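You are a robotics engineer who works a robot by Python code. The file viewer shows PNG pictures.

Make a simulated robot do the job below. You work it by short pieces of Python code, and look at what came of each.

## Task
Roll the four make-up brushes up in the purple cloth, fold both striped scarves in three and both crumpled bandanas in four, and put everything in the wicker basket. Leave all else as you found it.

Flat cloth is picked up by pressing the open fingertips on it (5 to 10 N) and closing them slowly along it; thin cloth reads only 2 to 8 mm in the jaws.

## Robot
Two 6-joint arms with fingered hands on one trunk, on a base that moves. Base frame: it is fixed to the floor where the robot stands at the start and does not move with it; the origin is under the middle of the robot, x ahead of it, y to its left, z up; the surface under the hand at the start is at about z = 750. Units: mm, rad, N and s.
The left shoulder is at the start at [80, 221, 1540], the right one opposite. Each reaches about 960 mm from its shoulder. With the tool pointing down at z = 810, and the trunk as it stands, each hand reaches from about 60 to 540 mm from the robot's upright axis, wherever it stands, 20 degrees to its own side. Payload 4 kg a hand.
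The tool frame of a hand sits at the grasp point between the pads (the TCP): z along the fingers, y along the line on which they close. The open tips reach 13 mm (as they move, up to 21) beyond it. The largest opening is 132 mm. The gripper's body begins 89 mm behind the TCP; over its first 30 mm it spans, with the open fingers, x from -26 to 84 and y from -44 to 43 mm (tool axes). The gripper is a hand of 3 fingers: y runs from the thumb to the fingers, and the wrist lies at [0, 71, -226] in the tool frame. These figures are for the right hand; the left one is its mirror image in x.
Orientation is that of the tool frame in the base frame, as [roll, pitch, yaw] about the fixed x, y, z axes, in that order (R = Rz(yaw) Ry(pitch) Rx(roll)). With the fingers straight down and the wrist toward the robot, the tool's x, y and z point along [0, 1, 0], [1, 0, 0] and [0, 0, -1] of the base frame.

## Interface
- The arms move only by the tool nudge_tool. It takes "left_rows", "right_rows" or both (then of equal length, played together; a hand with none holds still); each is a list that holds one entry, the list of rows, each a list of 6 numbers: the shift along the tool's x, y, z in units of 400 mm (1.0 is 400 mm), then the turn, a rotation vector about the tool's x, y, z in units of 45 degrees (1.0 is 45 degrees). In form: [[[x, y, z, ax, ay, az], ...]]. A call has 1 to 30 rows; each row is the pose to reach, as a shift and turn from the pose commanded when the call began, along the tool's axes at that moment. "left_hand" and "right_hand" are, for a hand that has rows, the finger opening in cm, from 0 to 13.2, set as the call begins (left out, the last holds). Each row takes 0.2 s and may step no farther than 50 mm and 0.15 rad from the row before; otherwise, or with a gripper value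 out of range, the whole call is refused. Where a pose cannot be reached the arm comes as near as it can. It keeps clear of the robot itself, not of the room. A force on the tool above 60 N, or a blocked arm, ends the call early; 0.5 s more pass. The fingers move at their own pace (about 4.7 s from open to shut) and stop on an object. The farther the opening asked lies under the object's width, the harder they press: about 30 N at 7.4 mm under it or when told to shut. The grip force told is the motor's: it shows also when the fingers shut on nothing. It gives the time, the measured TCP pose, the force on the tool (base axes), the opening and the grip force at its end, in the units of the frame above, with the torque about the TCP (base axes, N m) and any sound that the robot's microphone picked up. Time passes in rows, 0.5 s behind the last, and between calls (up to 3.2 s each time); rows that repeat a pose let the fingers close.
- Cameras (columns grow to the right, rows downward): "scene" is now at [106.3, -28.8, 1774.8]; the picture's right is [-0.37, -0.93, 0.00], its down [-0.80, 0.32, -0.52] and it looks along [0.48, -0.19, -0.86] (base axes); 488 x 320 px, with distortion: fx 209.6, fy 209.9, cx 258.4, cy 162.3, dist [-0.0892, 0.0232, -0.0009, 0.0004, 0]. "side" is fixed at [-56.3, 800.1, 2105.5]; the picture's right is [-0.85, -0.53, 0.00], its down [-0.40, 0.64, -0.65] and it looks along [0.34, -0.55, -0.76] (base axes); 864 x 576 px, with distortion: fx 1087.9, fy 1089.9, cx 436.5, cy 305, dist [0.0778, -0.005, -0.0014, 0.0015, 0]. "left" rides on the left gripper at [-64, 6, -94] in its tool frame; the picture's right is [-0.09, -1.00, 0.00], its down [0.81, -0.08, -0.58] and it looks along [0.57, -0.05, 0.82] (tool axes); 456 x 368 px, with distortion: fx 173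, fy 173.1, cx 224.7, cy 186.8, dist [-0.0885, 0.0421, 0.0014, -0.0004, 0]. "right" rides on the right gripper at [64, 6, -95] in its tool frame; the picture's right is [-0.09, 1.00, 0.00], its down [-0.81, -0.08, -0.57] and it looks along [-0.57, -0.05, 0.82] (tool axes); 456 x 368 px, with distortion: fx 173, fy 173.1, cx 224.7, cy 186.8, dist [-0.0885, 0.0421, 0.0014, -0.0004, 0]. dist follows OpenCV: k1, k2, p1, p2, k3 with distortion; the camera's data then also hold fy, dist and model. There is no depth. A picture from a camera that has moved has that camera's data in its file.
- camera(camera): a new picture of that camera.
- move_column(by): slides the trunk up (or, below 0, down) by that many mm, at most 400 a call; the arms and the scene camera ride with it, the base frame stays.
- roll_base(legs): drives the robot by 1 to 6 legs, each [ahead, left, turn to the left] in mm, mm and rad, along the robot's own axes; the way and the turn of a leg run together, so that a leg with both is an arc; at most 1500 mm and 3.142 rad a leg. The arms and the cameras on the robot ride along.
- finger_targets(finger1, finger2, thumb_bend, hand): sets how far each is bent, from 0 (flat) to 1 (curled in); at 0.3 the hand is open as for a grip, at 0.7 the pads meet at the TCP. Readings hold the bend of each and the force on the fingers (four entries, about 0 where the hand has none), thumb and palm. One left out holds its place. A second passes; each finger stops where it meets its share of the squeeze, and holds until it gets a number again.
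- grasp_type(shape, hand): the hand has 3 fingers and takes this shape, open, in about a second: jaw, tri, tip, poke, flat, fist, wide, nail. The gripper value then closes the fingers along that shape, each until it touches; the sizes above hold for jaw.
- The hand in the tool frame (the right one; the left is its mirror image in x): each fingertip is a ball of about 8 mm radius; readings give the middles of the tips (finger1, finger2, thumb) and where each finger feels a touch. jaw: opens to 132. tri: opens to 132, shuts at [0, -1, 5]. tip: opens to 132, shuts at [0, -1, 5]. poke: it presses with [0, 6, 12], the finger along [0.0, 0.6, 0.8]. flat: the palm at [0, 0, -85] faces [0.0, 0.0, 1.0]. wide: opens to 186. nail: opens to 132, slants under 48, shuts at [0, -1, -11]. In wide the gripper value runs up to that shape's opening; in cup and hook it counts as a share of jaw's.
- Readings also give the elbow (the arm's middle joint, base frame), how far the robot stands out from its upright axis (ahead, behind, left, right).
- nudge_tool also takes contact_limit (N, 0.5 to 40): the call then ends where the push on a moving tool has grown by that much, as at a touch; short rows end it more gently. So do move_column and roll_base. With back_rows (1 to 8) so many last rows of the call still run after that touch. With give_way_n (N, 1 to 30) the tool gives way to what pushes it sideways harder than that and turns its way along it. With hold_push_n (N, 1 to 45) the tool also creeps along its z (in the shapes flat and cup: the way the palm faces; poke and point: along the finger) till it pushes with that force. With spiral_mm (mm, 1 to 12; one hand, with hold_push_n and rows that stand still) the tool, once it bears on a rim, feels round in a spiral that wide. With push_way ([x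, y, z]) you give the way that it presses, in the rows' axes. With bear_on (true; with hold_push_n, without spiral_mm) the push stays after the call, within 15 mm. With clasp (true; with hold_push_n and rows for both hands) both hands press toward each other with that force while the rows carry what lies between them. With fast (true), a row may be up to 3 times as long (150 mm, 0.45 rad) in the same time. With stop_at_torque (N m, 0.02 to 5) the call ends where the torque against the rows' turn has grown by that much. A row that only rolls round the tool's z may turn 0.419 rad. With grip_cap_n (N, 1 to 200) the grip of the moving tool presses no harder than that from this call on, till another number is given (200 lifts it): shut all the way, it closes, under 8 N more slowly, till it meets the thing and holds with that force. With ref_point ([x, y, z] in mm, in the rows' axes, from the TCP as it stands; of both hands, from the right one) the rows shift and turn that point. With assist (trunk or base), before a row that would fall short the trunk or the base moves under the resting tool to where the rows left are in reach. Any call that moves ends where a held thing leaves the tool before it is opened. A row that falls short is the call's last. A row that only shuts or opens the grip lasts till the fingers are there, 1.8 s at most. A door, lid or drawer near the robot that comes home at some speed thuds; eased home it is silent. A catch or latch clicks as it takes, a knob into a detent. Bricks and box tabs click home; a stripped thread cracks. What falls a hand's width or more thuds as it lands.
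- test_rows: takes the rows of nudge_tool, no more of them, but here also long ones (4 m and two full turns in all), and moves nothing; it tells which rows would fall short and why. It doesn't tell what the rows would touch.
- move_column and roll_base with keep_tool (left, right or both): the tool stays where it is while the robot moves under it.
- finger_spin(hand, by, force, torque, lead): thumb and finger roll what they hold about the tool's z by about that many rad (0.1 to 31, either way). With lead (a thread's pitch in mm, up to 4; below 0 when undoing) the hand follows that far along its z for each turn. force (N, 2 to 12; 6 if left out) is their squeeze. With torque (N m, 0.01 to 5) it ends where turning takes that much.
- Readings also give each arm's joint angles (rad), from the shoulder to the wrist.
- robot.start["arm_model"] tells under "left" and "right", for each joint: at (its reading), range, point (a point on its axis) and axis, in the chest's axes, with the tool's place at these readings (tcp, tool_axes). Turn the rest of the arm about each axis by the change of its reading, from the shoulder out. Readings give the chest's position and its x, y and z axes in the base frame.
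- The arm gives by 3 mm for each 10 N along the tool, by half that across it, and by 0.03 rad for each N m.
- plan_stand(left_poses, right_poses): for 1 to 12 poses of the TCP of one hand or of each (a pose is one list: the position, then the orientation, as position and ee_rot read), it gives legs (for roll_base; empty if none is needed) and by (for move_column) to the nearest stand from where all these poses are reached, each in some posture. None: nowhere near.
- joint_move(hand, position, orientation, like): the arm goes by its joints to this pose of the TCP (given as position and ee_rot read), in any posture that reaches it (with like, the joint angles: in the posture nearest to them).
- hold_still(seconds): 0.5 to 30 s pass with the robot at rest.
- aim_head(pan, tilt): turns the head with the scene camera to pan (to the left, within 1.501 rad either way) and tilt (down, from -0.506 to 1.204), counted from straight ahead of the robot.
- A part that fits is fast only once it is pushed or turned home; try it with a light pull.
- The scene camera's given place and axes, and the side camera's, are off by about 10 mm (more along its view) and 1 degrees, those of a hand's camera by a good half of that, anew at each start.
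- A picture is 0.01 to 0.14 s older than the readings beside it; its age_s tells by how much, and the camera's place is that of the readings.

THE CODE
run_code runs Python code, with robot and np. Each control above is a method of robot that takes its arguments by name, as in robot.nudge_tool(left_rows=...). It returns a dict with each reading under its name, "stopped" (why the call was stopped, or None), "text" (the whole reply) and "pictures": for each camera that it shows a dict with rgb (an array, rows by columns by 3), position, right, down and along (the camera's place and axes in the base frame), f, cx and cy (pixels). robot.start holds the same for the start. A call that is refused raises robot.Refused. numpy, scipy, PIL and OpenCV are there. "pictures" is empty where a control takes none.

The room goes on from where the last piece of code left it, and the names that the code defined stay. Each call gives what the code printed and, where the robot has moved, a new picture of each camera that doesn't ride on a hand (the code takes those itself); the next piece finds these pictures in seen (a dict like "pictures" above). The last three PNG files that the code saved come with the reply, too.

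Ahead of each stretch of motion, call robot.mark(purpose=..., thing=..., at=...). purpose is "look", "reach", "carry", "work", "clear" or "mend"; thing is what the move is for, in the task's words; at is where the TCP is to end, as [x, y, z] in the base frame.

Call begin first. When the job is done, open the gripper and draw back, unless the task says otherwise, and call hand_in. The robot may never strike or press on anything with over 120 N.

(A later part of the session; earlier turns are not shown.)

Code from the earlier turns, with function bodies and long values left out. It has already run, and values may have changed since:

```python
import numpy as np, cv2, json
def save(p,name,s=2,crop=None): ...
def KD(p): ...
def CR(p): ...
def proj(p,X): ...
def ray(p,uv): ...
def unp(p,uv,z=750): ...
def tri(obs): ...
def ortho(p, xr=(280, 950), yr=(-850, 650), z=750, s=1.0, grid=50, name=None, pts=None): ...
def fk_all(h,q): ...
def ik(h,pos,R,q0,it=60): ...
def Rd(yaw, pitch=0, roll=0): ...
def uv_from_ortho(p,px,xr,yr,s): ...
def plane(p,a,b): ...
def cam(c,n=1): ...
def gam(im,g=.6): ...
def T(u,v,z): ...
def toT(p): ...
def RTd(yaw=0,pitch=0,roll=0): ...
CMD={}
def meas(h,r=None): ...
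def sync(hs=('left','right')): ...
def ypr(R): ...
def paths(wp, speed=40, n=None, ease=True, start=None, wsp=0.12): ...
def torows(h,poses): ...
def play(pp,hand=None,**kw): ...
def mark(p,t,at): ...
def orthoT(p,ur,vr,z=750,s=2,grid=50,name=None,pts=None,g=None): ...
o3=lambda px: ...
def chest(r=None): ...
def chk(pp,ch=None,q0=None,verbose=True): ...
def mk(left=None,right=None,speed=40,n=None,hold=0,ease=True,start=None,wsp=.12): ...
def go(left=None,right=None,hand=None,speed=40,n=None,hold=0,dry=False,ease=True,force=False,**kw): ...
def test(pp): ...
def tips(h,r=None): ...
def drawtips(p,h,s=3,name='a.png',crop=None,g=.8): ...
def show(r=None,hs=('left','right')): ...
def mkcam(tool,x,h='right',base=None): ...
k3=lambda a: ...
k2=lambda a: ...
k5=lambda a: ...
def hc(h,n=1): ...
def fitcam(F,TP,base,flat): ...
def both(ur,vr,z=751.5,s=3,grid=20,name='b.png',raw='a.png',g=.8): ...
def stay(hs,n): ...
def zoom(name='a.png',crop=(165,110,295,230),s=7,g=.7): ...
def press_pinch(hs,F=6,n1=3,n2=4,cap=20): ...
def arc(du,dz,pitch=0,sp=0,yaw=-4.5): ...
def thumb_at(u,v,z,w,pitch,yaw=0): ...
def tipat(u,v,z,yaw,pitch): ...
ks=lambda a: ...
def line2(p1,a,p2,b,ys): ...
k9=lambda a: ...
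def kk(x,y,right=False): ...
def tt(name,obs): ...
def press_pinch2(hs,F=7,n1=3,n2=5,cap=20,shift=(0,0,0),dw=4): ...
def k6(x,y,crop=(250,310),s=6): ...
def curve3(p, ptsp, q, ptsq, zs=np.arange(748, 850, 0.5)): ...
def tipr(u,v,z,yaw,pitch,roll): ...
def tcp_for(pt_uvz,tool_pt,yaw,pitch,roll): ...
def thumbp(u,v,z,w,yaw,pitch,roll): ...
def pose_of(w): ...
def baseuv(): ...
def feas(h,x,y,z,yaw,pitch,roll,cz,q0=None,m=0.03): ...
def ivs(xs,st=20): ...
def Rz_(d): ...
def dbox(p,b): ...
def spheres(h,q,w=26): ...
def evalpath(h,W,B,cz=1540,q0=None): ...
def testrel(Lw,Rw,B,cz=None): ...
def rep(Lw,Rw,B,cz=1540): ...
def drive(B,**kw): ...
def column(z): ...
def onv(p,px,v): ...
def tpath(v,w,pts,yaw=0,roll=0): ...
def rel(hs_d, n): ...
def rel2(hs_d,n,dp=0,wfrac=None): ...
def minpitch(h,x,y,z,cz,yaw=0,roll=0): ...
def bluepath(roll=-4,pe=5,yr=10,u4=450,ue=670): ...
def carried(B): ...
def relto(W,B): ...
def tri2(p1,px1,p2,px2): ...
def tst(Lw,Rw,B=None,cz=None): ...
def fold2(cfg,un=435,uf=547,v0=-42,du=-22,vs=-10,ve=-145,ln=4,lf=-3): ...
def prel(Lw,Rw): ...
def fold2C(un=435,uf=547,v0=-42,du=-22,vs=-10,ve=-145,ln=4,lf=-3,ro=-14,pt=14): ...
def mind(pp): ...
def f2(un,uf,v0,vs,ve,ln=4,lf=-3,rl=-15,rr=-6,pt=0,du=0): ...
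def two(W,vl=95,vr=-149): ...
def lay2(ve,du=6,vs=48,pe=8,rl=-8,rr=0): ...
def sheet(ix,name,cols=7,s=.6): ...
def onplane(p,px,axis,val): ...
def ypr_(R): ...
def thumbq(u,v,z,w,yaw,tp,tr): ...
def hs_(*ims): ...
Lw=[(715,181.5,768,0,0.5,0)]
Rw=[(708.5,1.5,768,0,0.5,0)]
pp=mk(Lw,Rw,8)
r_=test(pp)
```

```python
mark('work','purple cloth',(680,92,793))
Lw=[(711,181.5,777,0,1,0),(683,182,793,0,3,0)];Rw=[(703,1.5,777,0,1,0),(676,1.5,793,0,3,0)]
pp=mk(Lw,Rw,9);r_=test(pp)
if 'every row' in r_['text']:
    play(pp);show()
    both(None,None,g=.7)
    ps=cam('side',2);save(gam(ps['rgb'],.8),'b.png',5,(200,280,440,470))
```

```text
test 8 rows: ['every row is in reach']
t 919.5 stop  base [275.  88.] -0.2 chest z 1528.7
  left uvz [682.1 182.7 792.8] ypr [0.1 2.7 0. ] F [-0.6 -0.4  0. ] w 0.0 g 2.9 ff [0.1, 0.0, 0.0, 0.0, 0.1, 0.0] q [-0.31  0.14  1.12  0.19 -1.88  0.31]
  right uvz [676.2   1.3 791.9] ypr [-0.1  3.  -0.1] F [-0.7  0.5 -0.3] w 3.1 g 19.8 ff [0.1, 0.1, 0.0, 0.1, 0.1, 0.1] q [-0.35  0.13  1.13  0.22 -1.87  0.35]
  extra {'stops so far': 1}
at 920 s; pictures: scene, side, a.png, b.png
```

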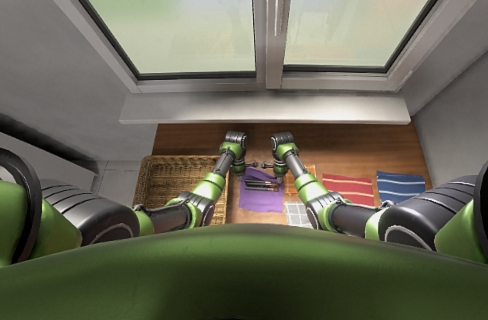

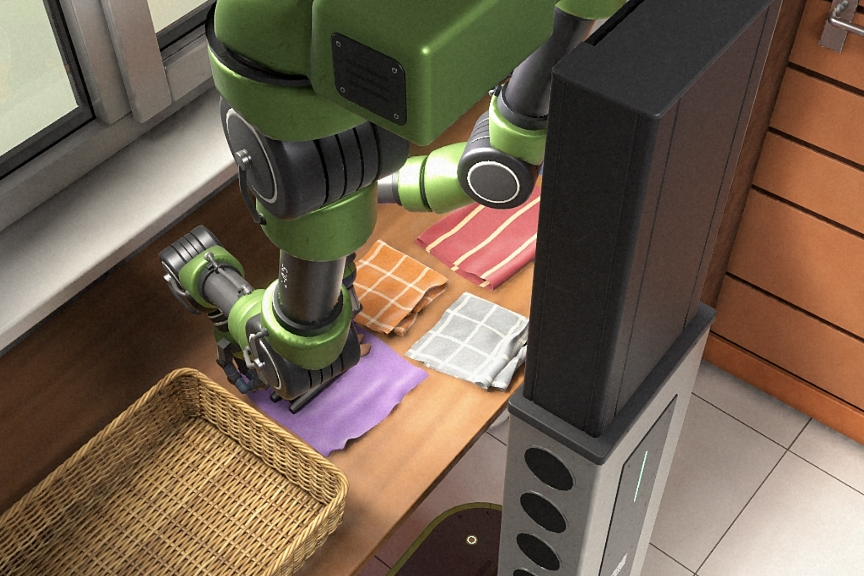

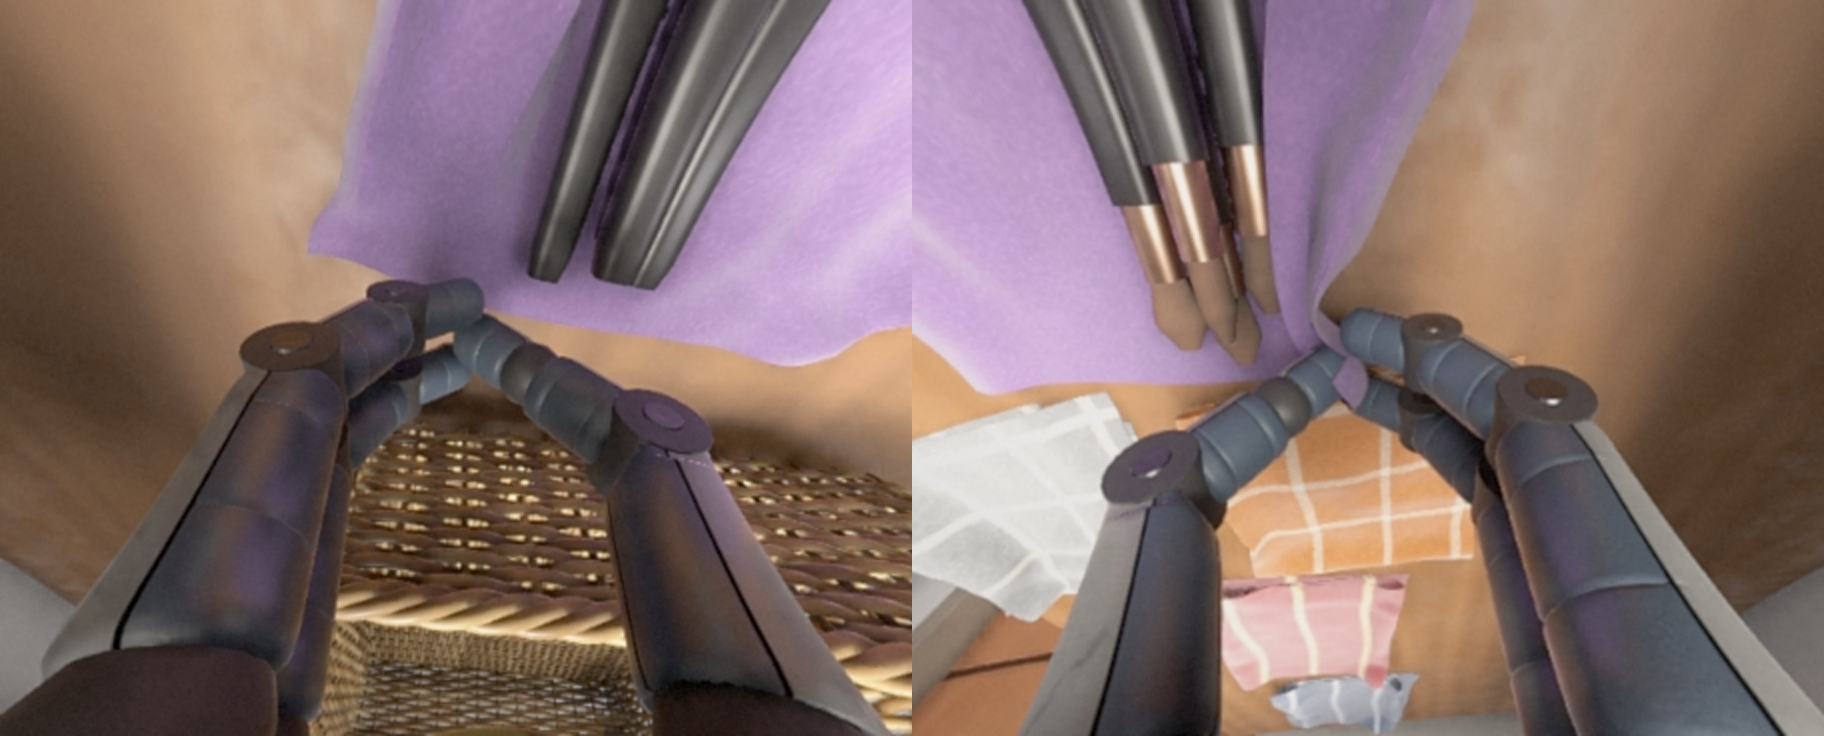

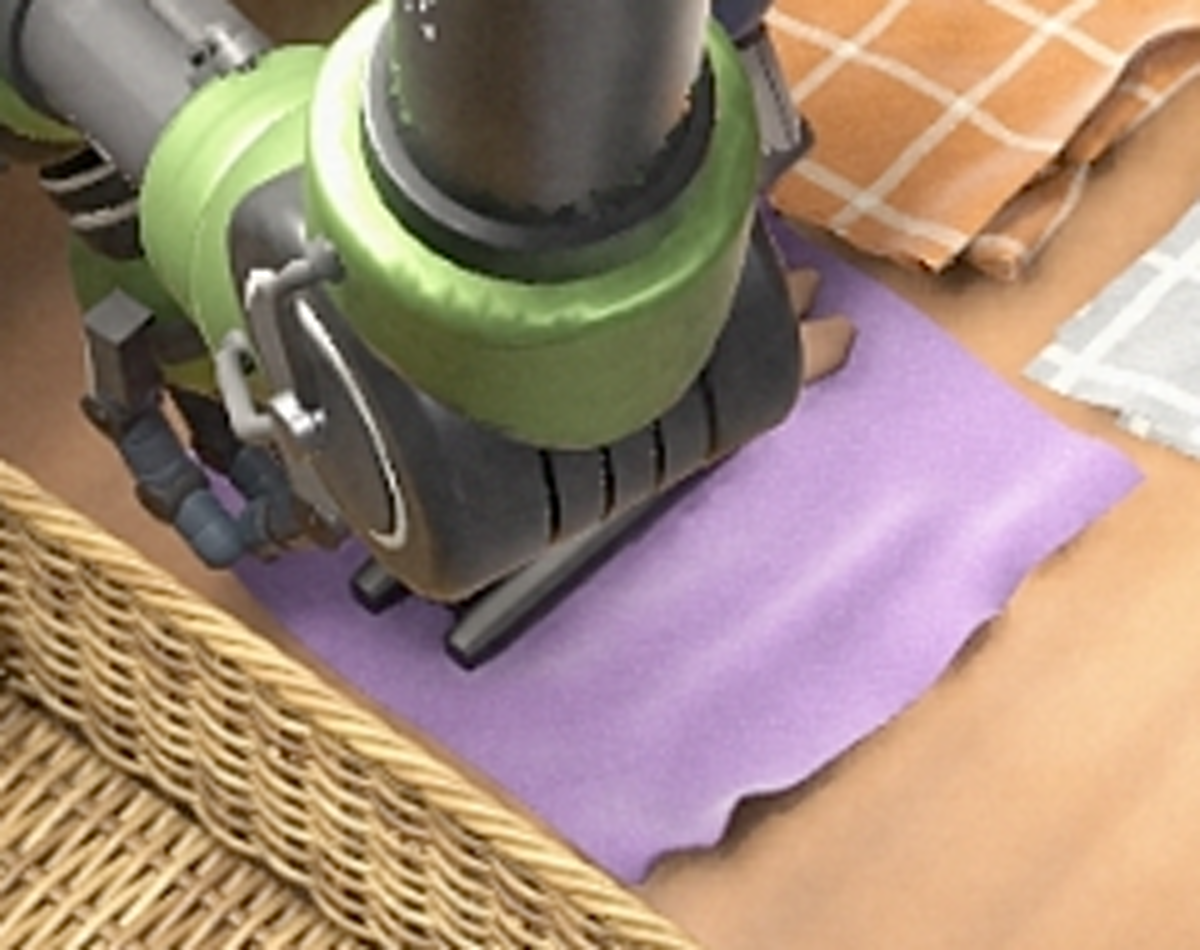

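```python
both((590,760),((110,230),(-40,80)),753,5,10,g=.6)
```

```text
at 920 s; pictures: a.png, b.png
```

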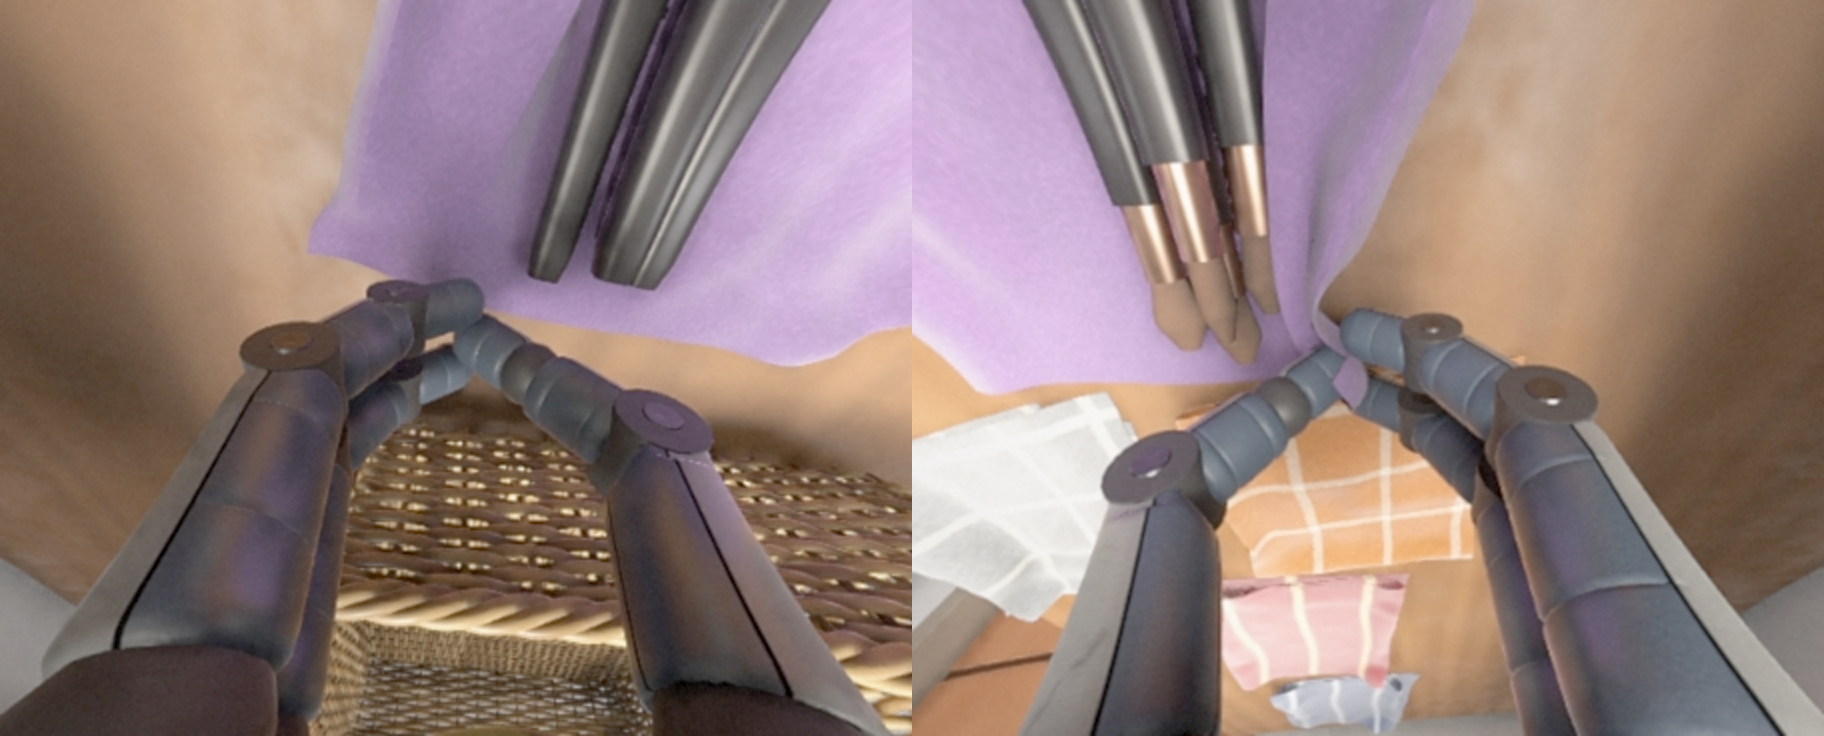

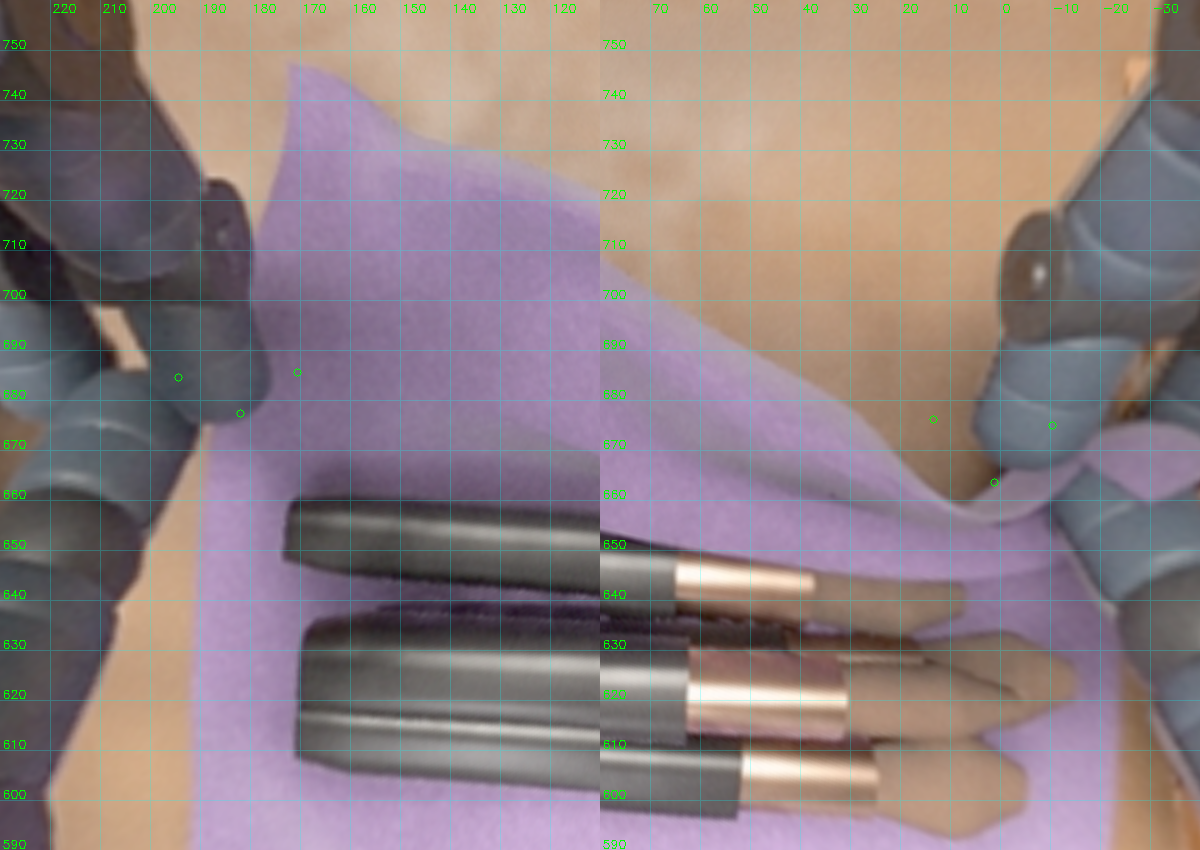

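```python
Lw=[(700,176,792,0,2.5,0),(718,167,782,0,1,0),(718,167,768,0,1,0)]
for rr in (0,6,10):
    Rw=[(676,1.5,793,0,3,rr*.6),(676,1.5,793,0,3,rr),(676,1.5,793,0,3,rr)]
    pp=mk(Lw,Rw,10);print(rr,mind(pp),tst(Lw,Rw))
rep(Lw+[(718,167,763,0,1,0)],None,(275,88,0),1529)
```

```text
0 [12 12 14 17 20 22 24] ['every row is in reach']
6 [14 16 20 24 29 31 33] ['every row is in reach']
10 [15 19 24 30 35 38 40] ['every row is in reach']
  left ok 1111 mg [0.16, 0.23, 0.3, 0.34] clear [(41, 'wr'), (15, 'wr'), (13, 'wr'), (13, 'wr')]
at 920 s; pictures: scene, side
```

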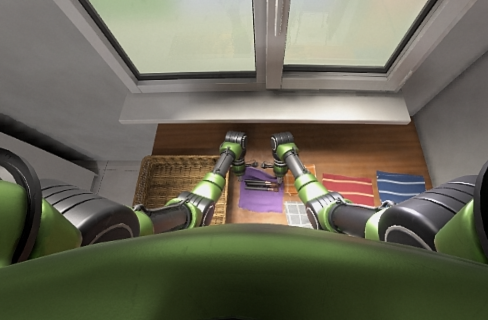

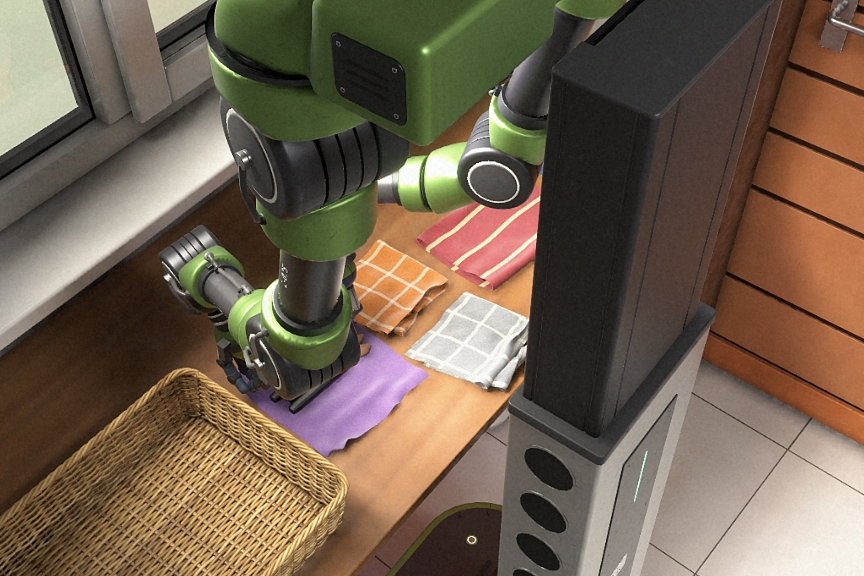

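```python
mark('mend','purple cloth',(716,168,765))
Lw=[(700,176,793,0,2.5,0),(716,168,786,0,1,0),(716,168,778,0,1,0)]
pp=mk(Lw,None,7);r_=test(pp)
if 'every row' in r_['text']:
    play(pp,hand={'left':32})
    show(hs=['left']);print(np.round(toT(tips('left')),1))
    l=hc('left');save(gam(l['rgb'],.7),'a.png',2)
    hs_(orthoT(l,(620,770),(100,220),753,6,10,g=.6,pts=toT(tips('left')))).save('b.png')
```

```text
test 8 rows: ['every row is in reach']
t 921.8 stop  base [275.  88.] -0.2 chest z 1528.7
  left uvz [715.8 168.6 777.7] ypr [0.1 1.1 0.1] F [-0.9  0.1  0.7] w 31.9 g 0.0 ff [0.1, 0.0, 0.0, 0.0, 0.0, 0.0] q [-0.31  0.32  0.82  0.2  -1.78  0.29]
  extra {'stops so far': 1}
[[739.5 156.9 772.2]
 [739.4 180.9 773.3]
 [691.2 168.7 772.6]]
at 922 s; pictures: scene, side, a.png, b.png
```

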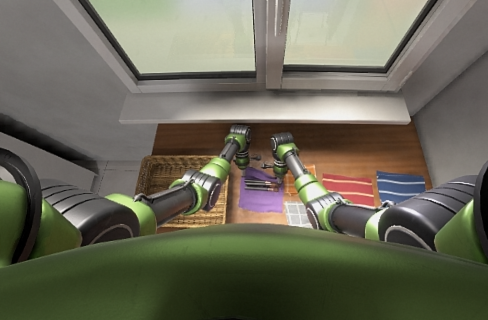

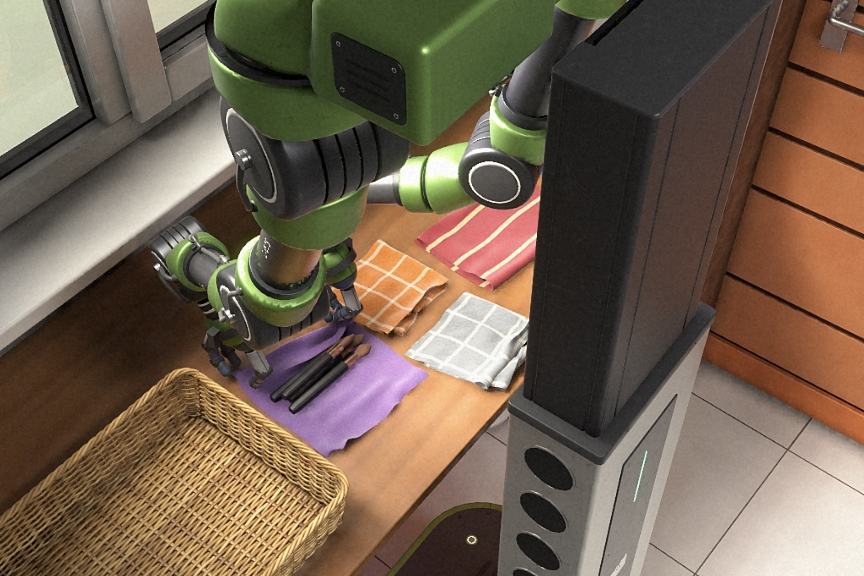

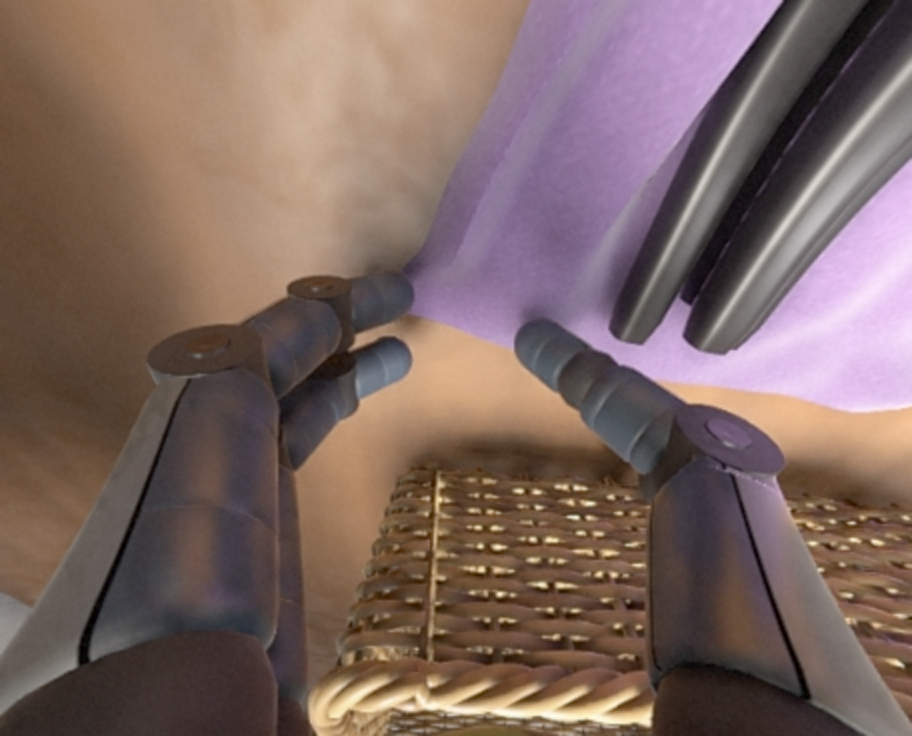

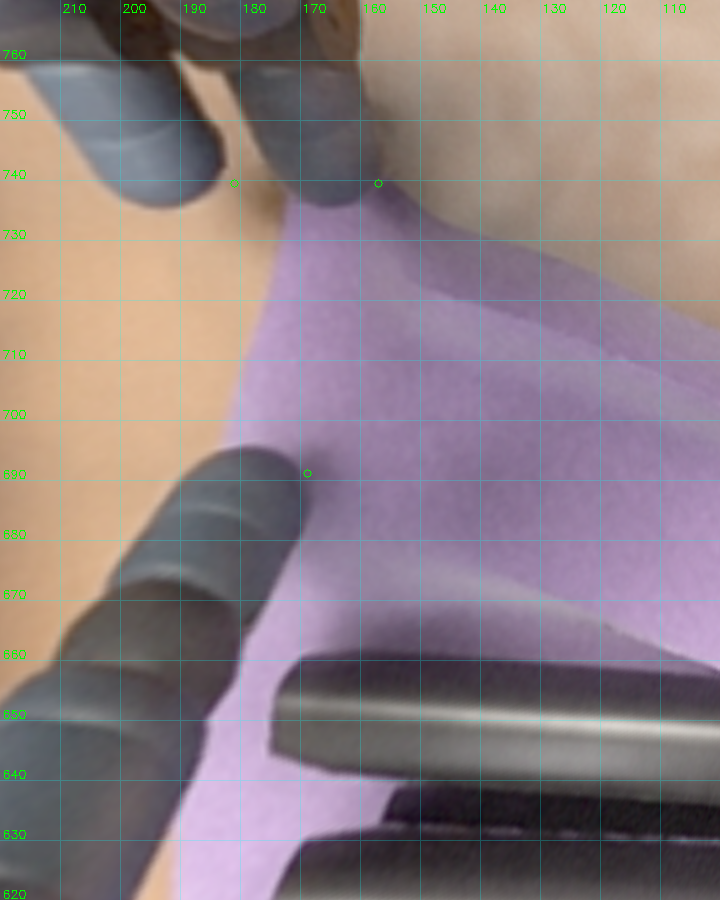

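```python
Lw=[(712,165.5,768,0,1,0)]
pp=mk(Lw,None,6);print(mind({'left':pp['left'],'right':[CMD['right']]*len(pp['left'])}))
play(pp)
press_pinch(['left'],F=7.5,n1=3,n2=7)
l=hc('left');save(gam(l['rgb'],.7),'a.png',2)
```

```text
[20 19 19 19]
t 927.5 stop  base [275.  88.] -0.2 chest z 1528.8
  left uvz [712.  165.7 765.1] ypr [-0.1  0.9 -0. ] F [-2.8  0.1  9.5] w 0.0 g 19.8 ff [0.0, 0.0, 0.0, 0.1, 0.0, 0.0] q [-0.32  0.35  0.72  0.2  -1.72  0.28]
  extra {'left_mean force': [-1.77, 0.45, 6.7], 'right_mean force': [-0.66, 0.2, -0.47], 'stops so far': 1}
at 928 s; pictures: scene, side, a.png
```

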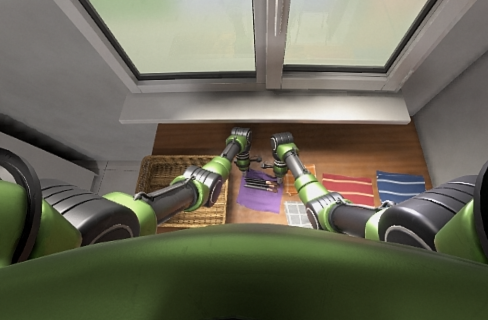

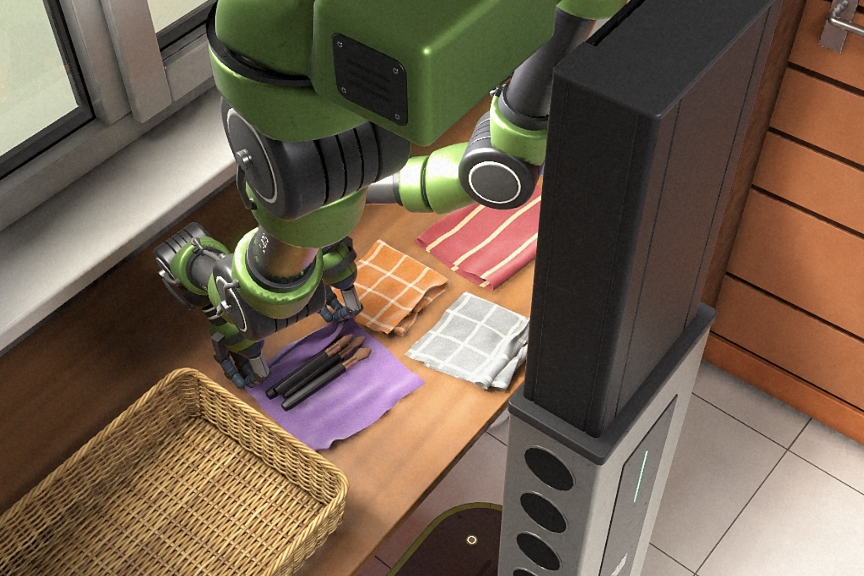

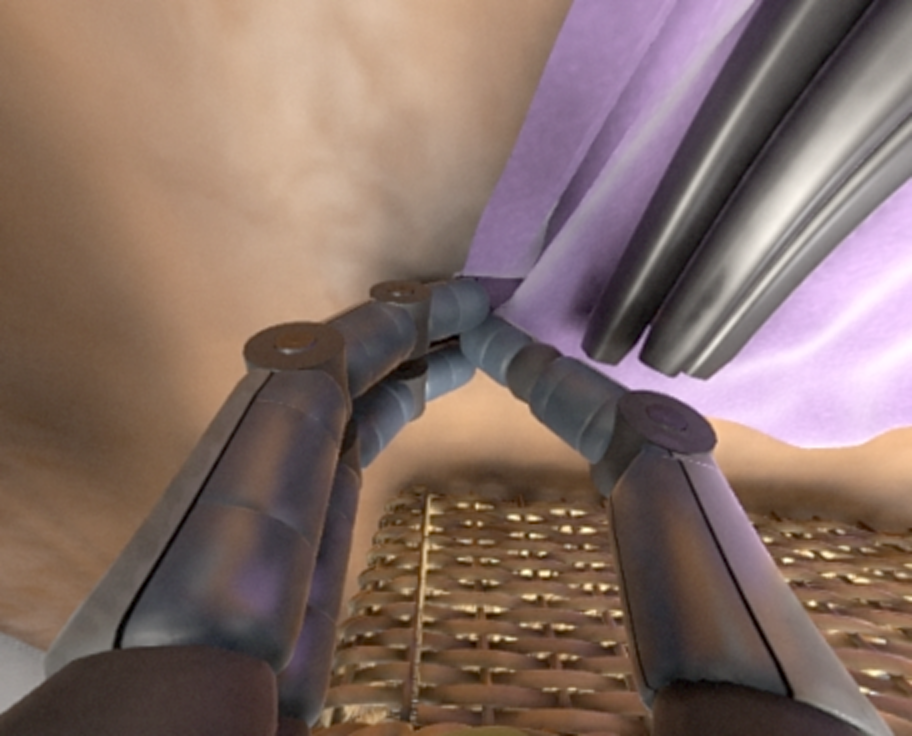

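```python
mark('work','purple cloth',(703,170,783))
play(mk([(709,167,776,0,1,0),(703,170,783,0,1.5,0)],None,6))
show()
both((590,760),((110,230),(-40,80)),756,5,10,g=.6)
ps=cam('side',2);save(gam(ps['rgb'],.8),'c.png',5,(200,280,440,470))
```

```text
t 929.1 stop  base [275.  88.] -0.2 chest z 1528.7
  left uvz [702.6 170.2 783. ] ypr [0.1 1.5 0. ] F [-0.3 -0.6 -1.3] w 0.0 g 20.2 ff [0.0, 0.1, 0.0, 0.0, 0.0, 0.0] q [-0.32  0.25  0.94  0.2  -1.83  0.3 ]
  right uvz [675.2   1.  792.2] ypr [-0.1  3.  -0. ] F [-1.1 -0.  -0.6] w 3.1 g 20.1 ff [0.0, 0.0, 0.1, 0.0, 0.0, 0.1] q [-0.35  0.13  1.13  0.22 -1.87  0.35]
  extra {'stops so far': 1}
at 931 s; pictures: scene, side, a.png, b.png, c.png
```

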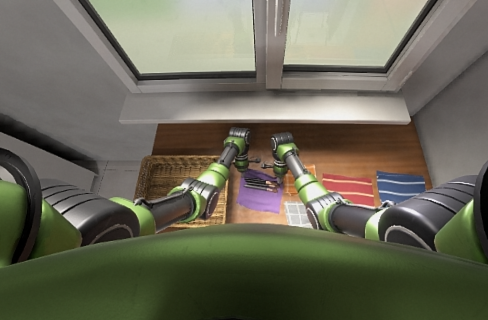

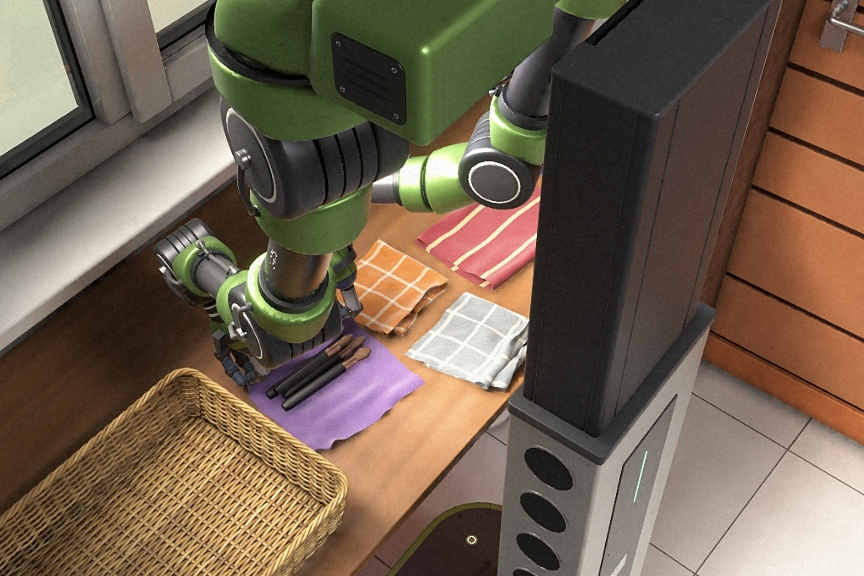

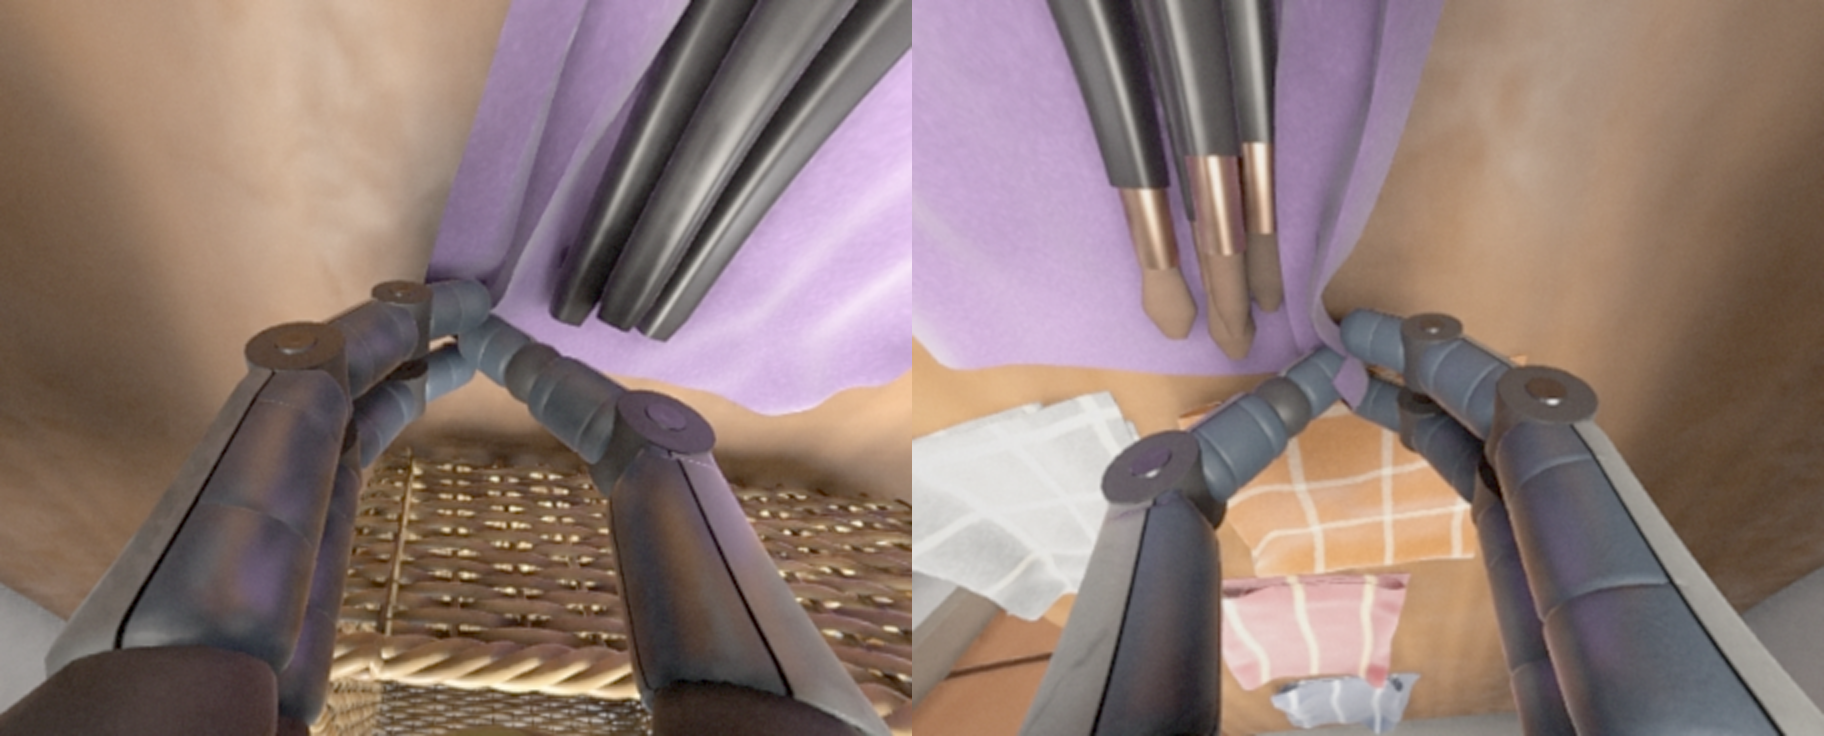

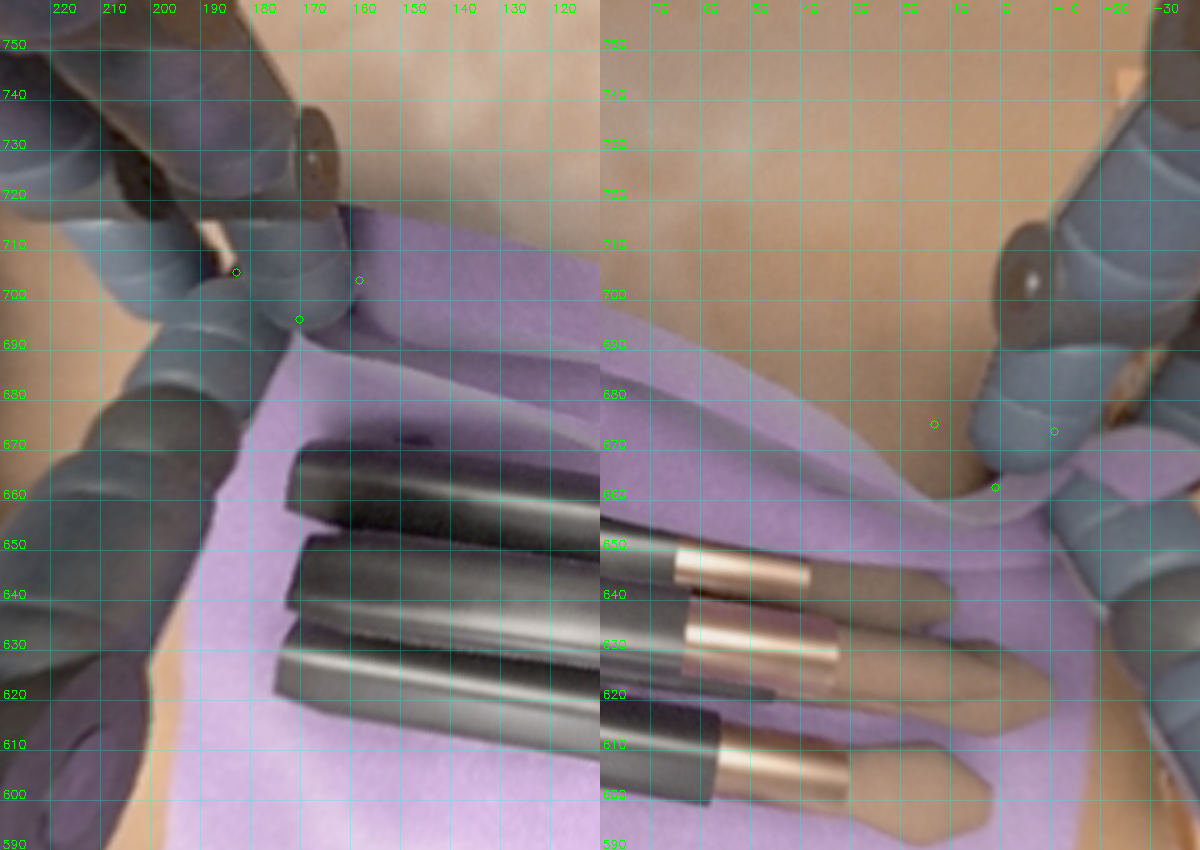

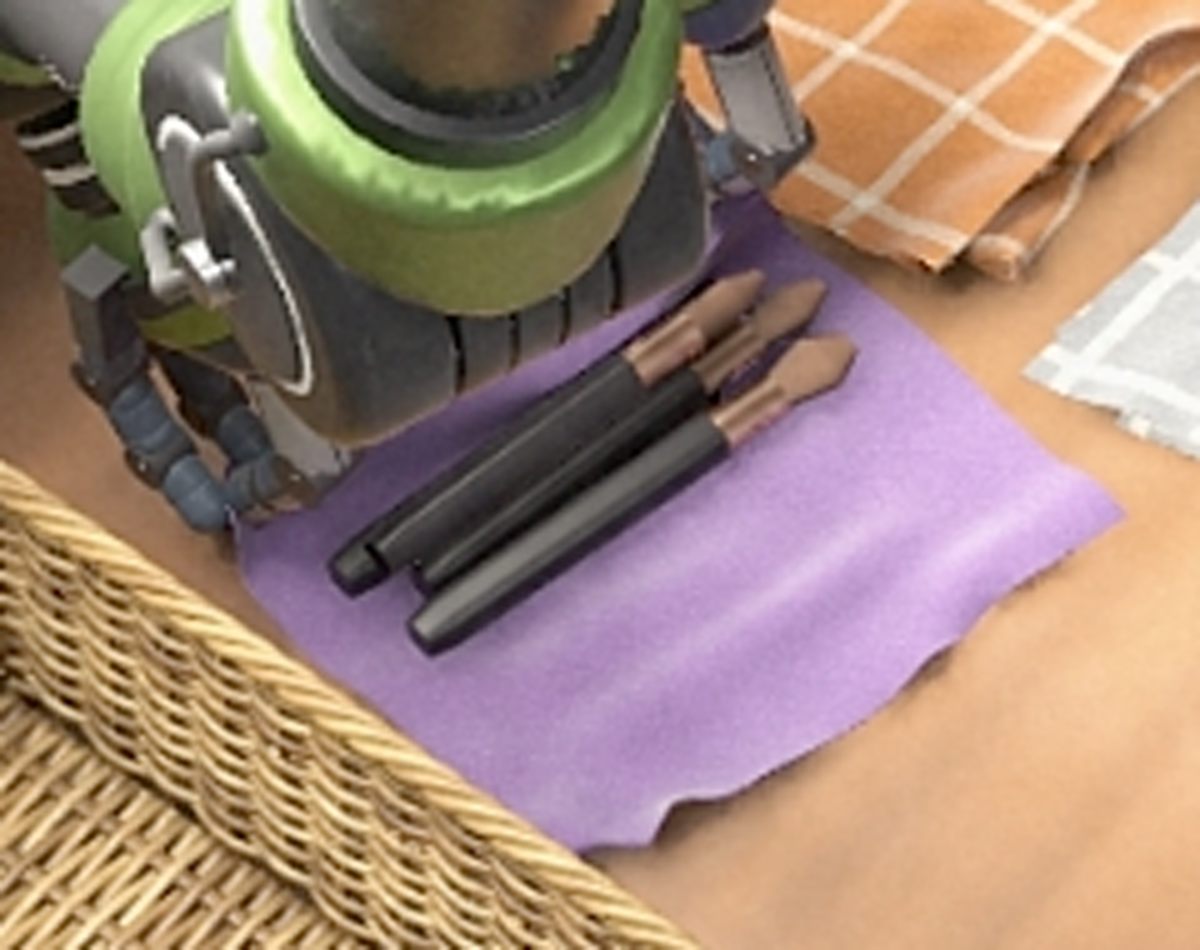

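```python
mark('work','purple cloth',(637,88,794))
Lw=[(688,173,794,0,2.5,0),(668,175,798,0,4,0),(652,176,797,0,4,0)]
Rw=[(662,1,797,0,4,0),(641,0,798,0,4,0),(623,0,794,0,4,0)]
pp=mk(Lw,Rw,7);r_=test(pp);print(mind(pp),tst(Lw,Rw))
if 'every row' in r_['text']:
    play(pp);show()
    both((560,730),((90,220),(-40,90)),770,4.5,10,g=.7)
    ps=cam('side',2);save(gam(ps['rgb'],.8),'c.png',5,(200,280,440,470))
```

```text
test 10 rows: ['every row is in reach']
[11 12 12 13 13 14 14 15 16 16] ['every row is in reach']
t 933.4 stop  base [275.  88.] -0.2 chest z 1528.7
  left uvz [651.3 176.5 796.8] ypr [ 0.1  4.1 -0.1] F [-0.2 -1.1 -0.1] w 0.0 g 19.7 ff [0.0, 0.0, 0.0, 0.1, 0.1, 0.1] q [-0.36  0.04  1.26  0.22 -1.89  0.36]
  right uvz [ 6.230e+02 -1.000e-01  7.933e+02] ypr [-0.1  4.2 -0. ] F [-0.3  1.5  0. ] w 3.1 g 20.0 ff [0.1, 0.0, 0.0, 0.1, 0.1, 0.0] q [-0.4  -0.02  1.32  0.24 -1.87  0.41]
  extra {'stops so far': 1}
at 935 s; pictures: scene, side, a.png, b.png, c.png
```

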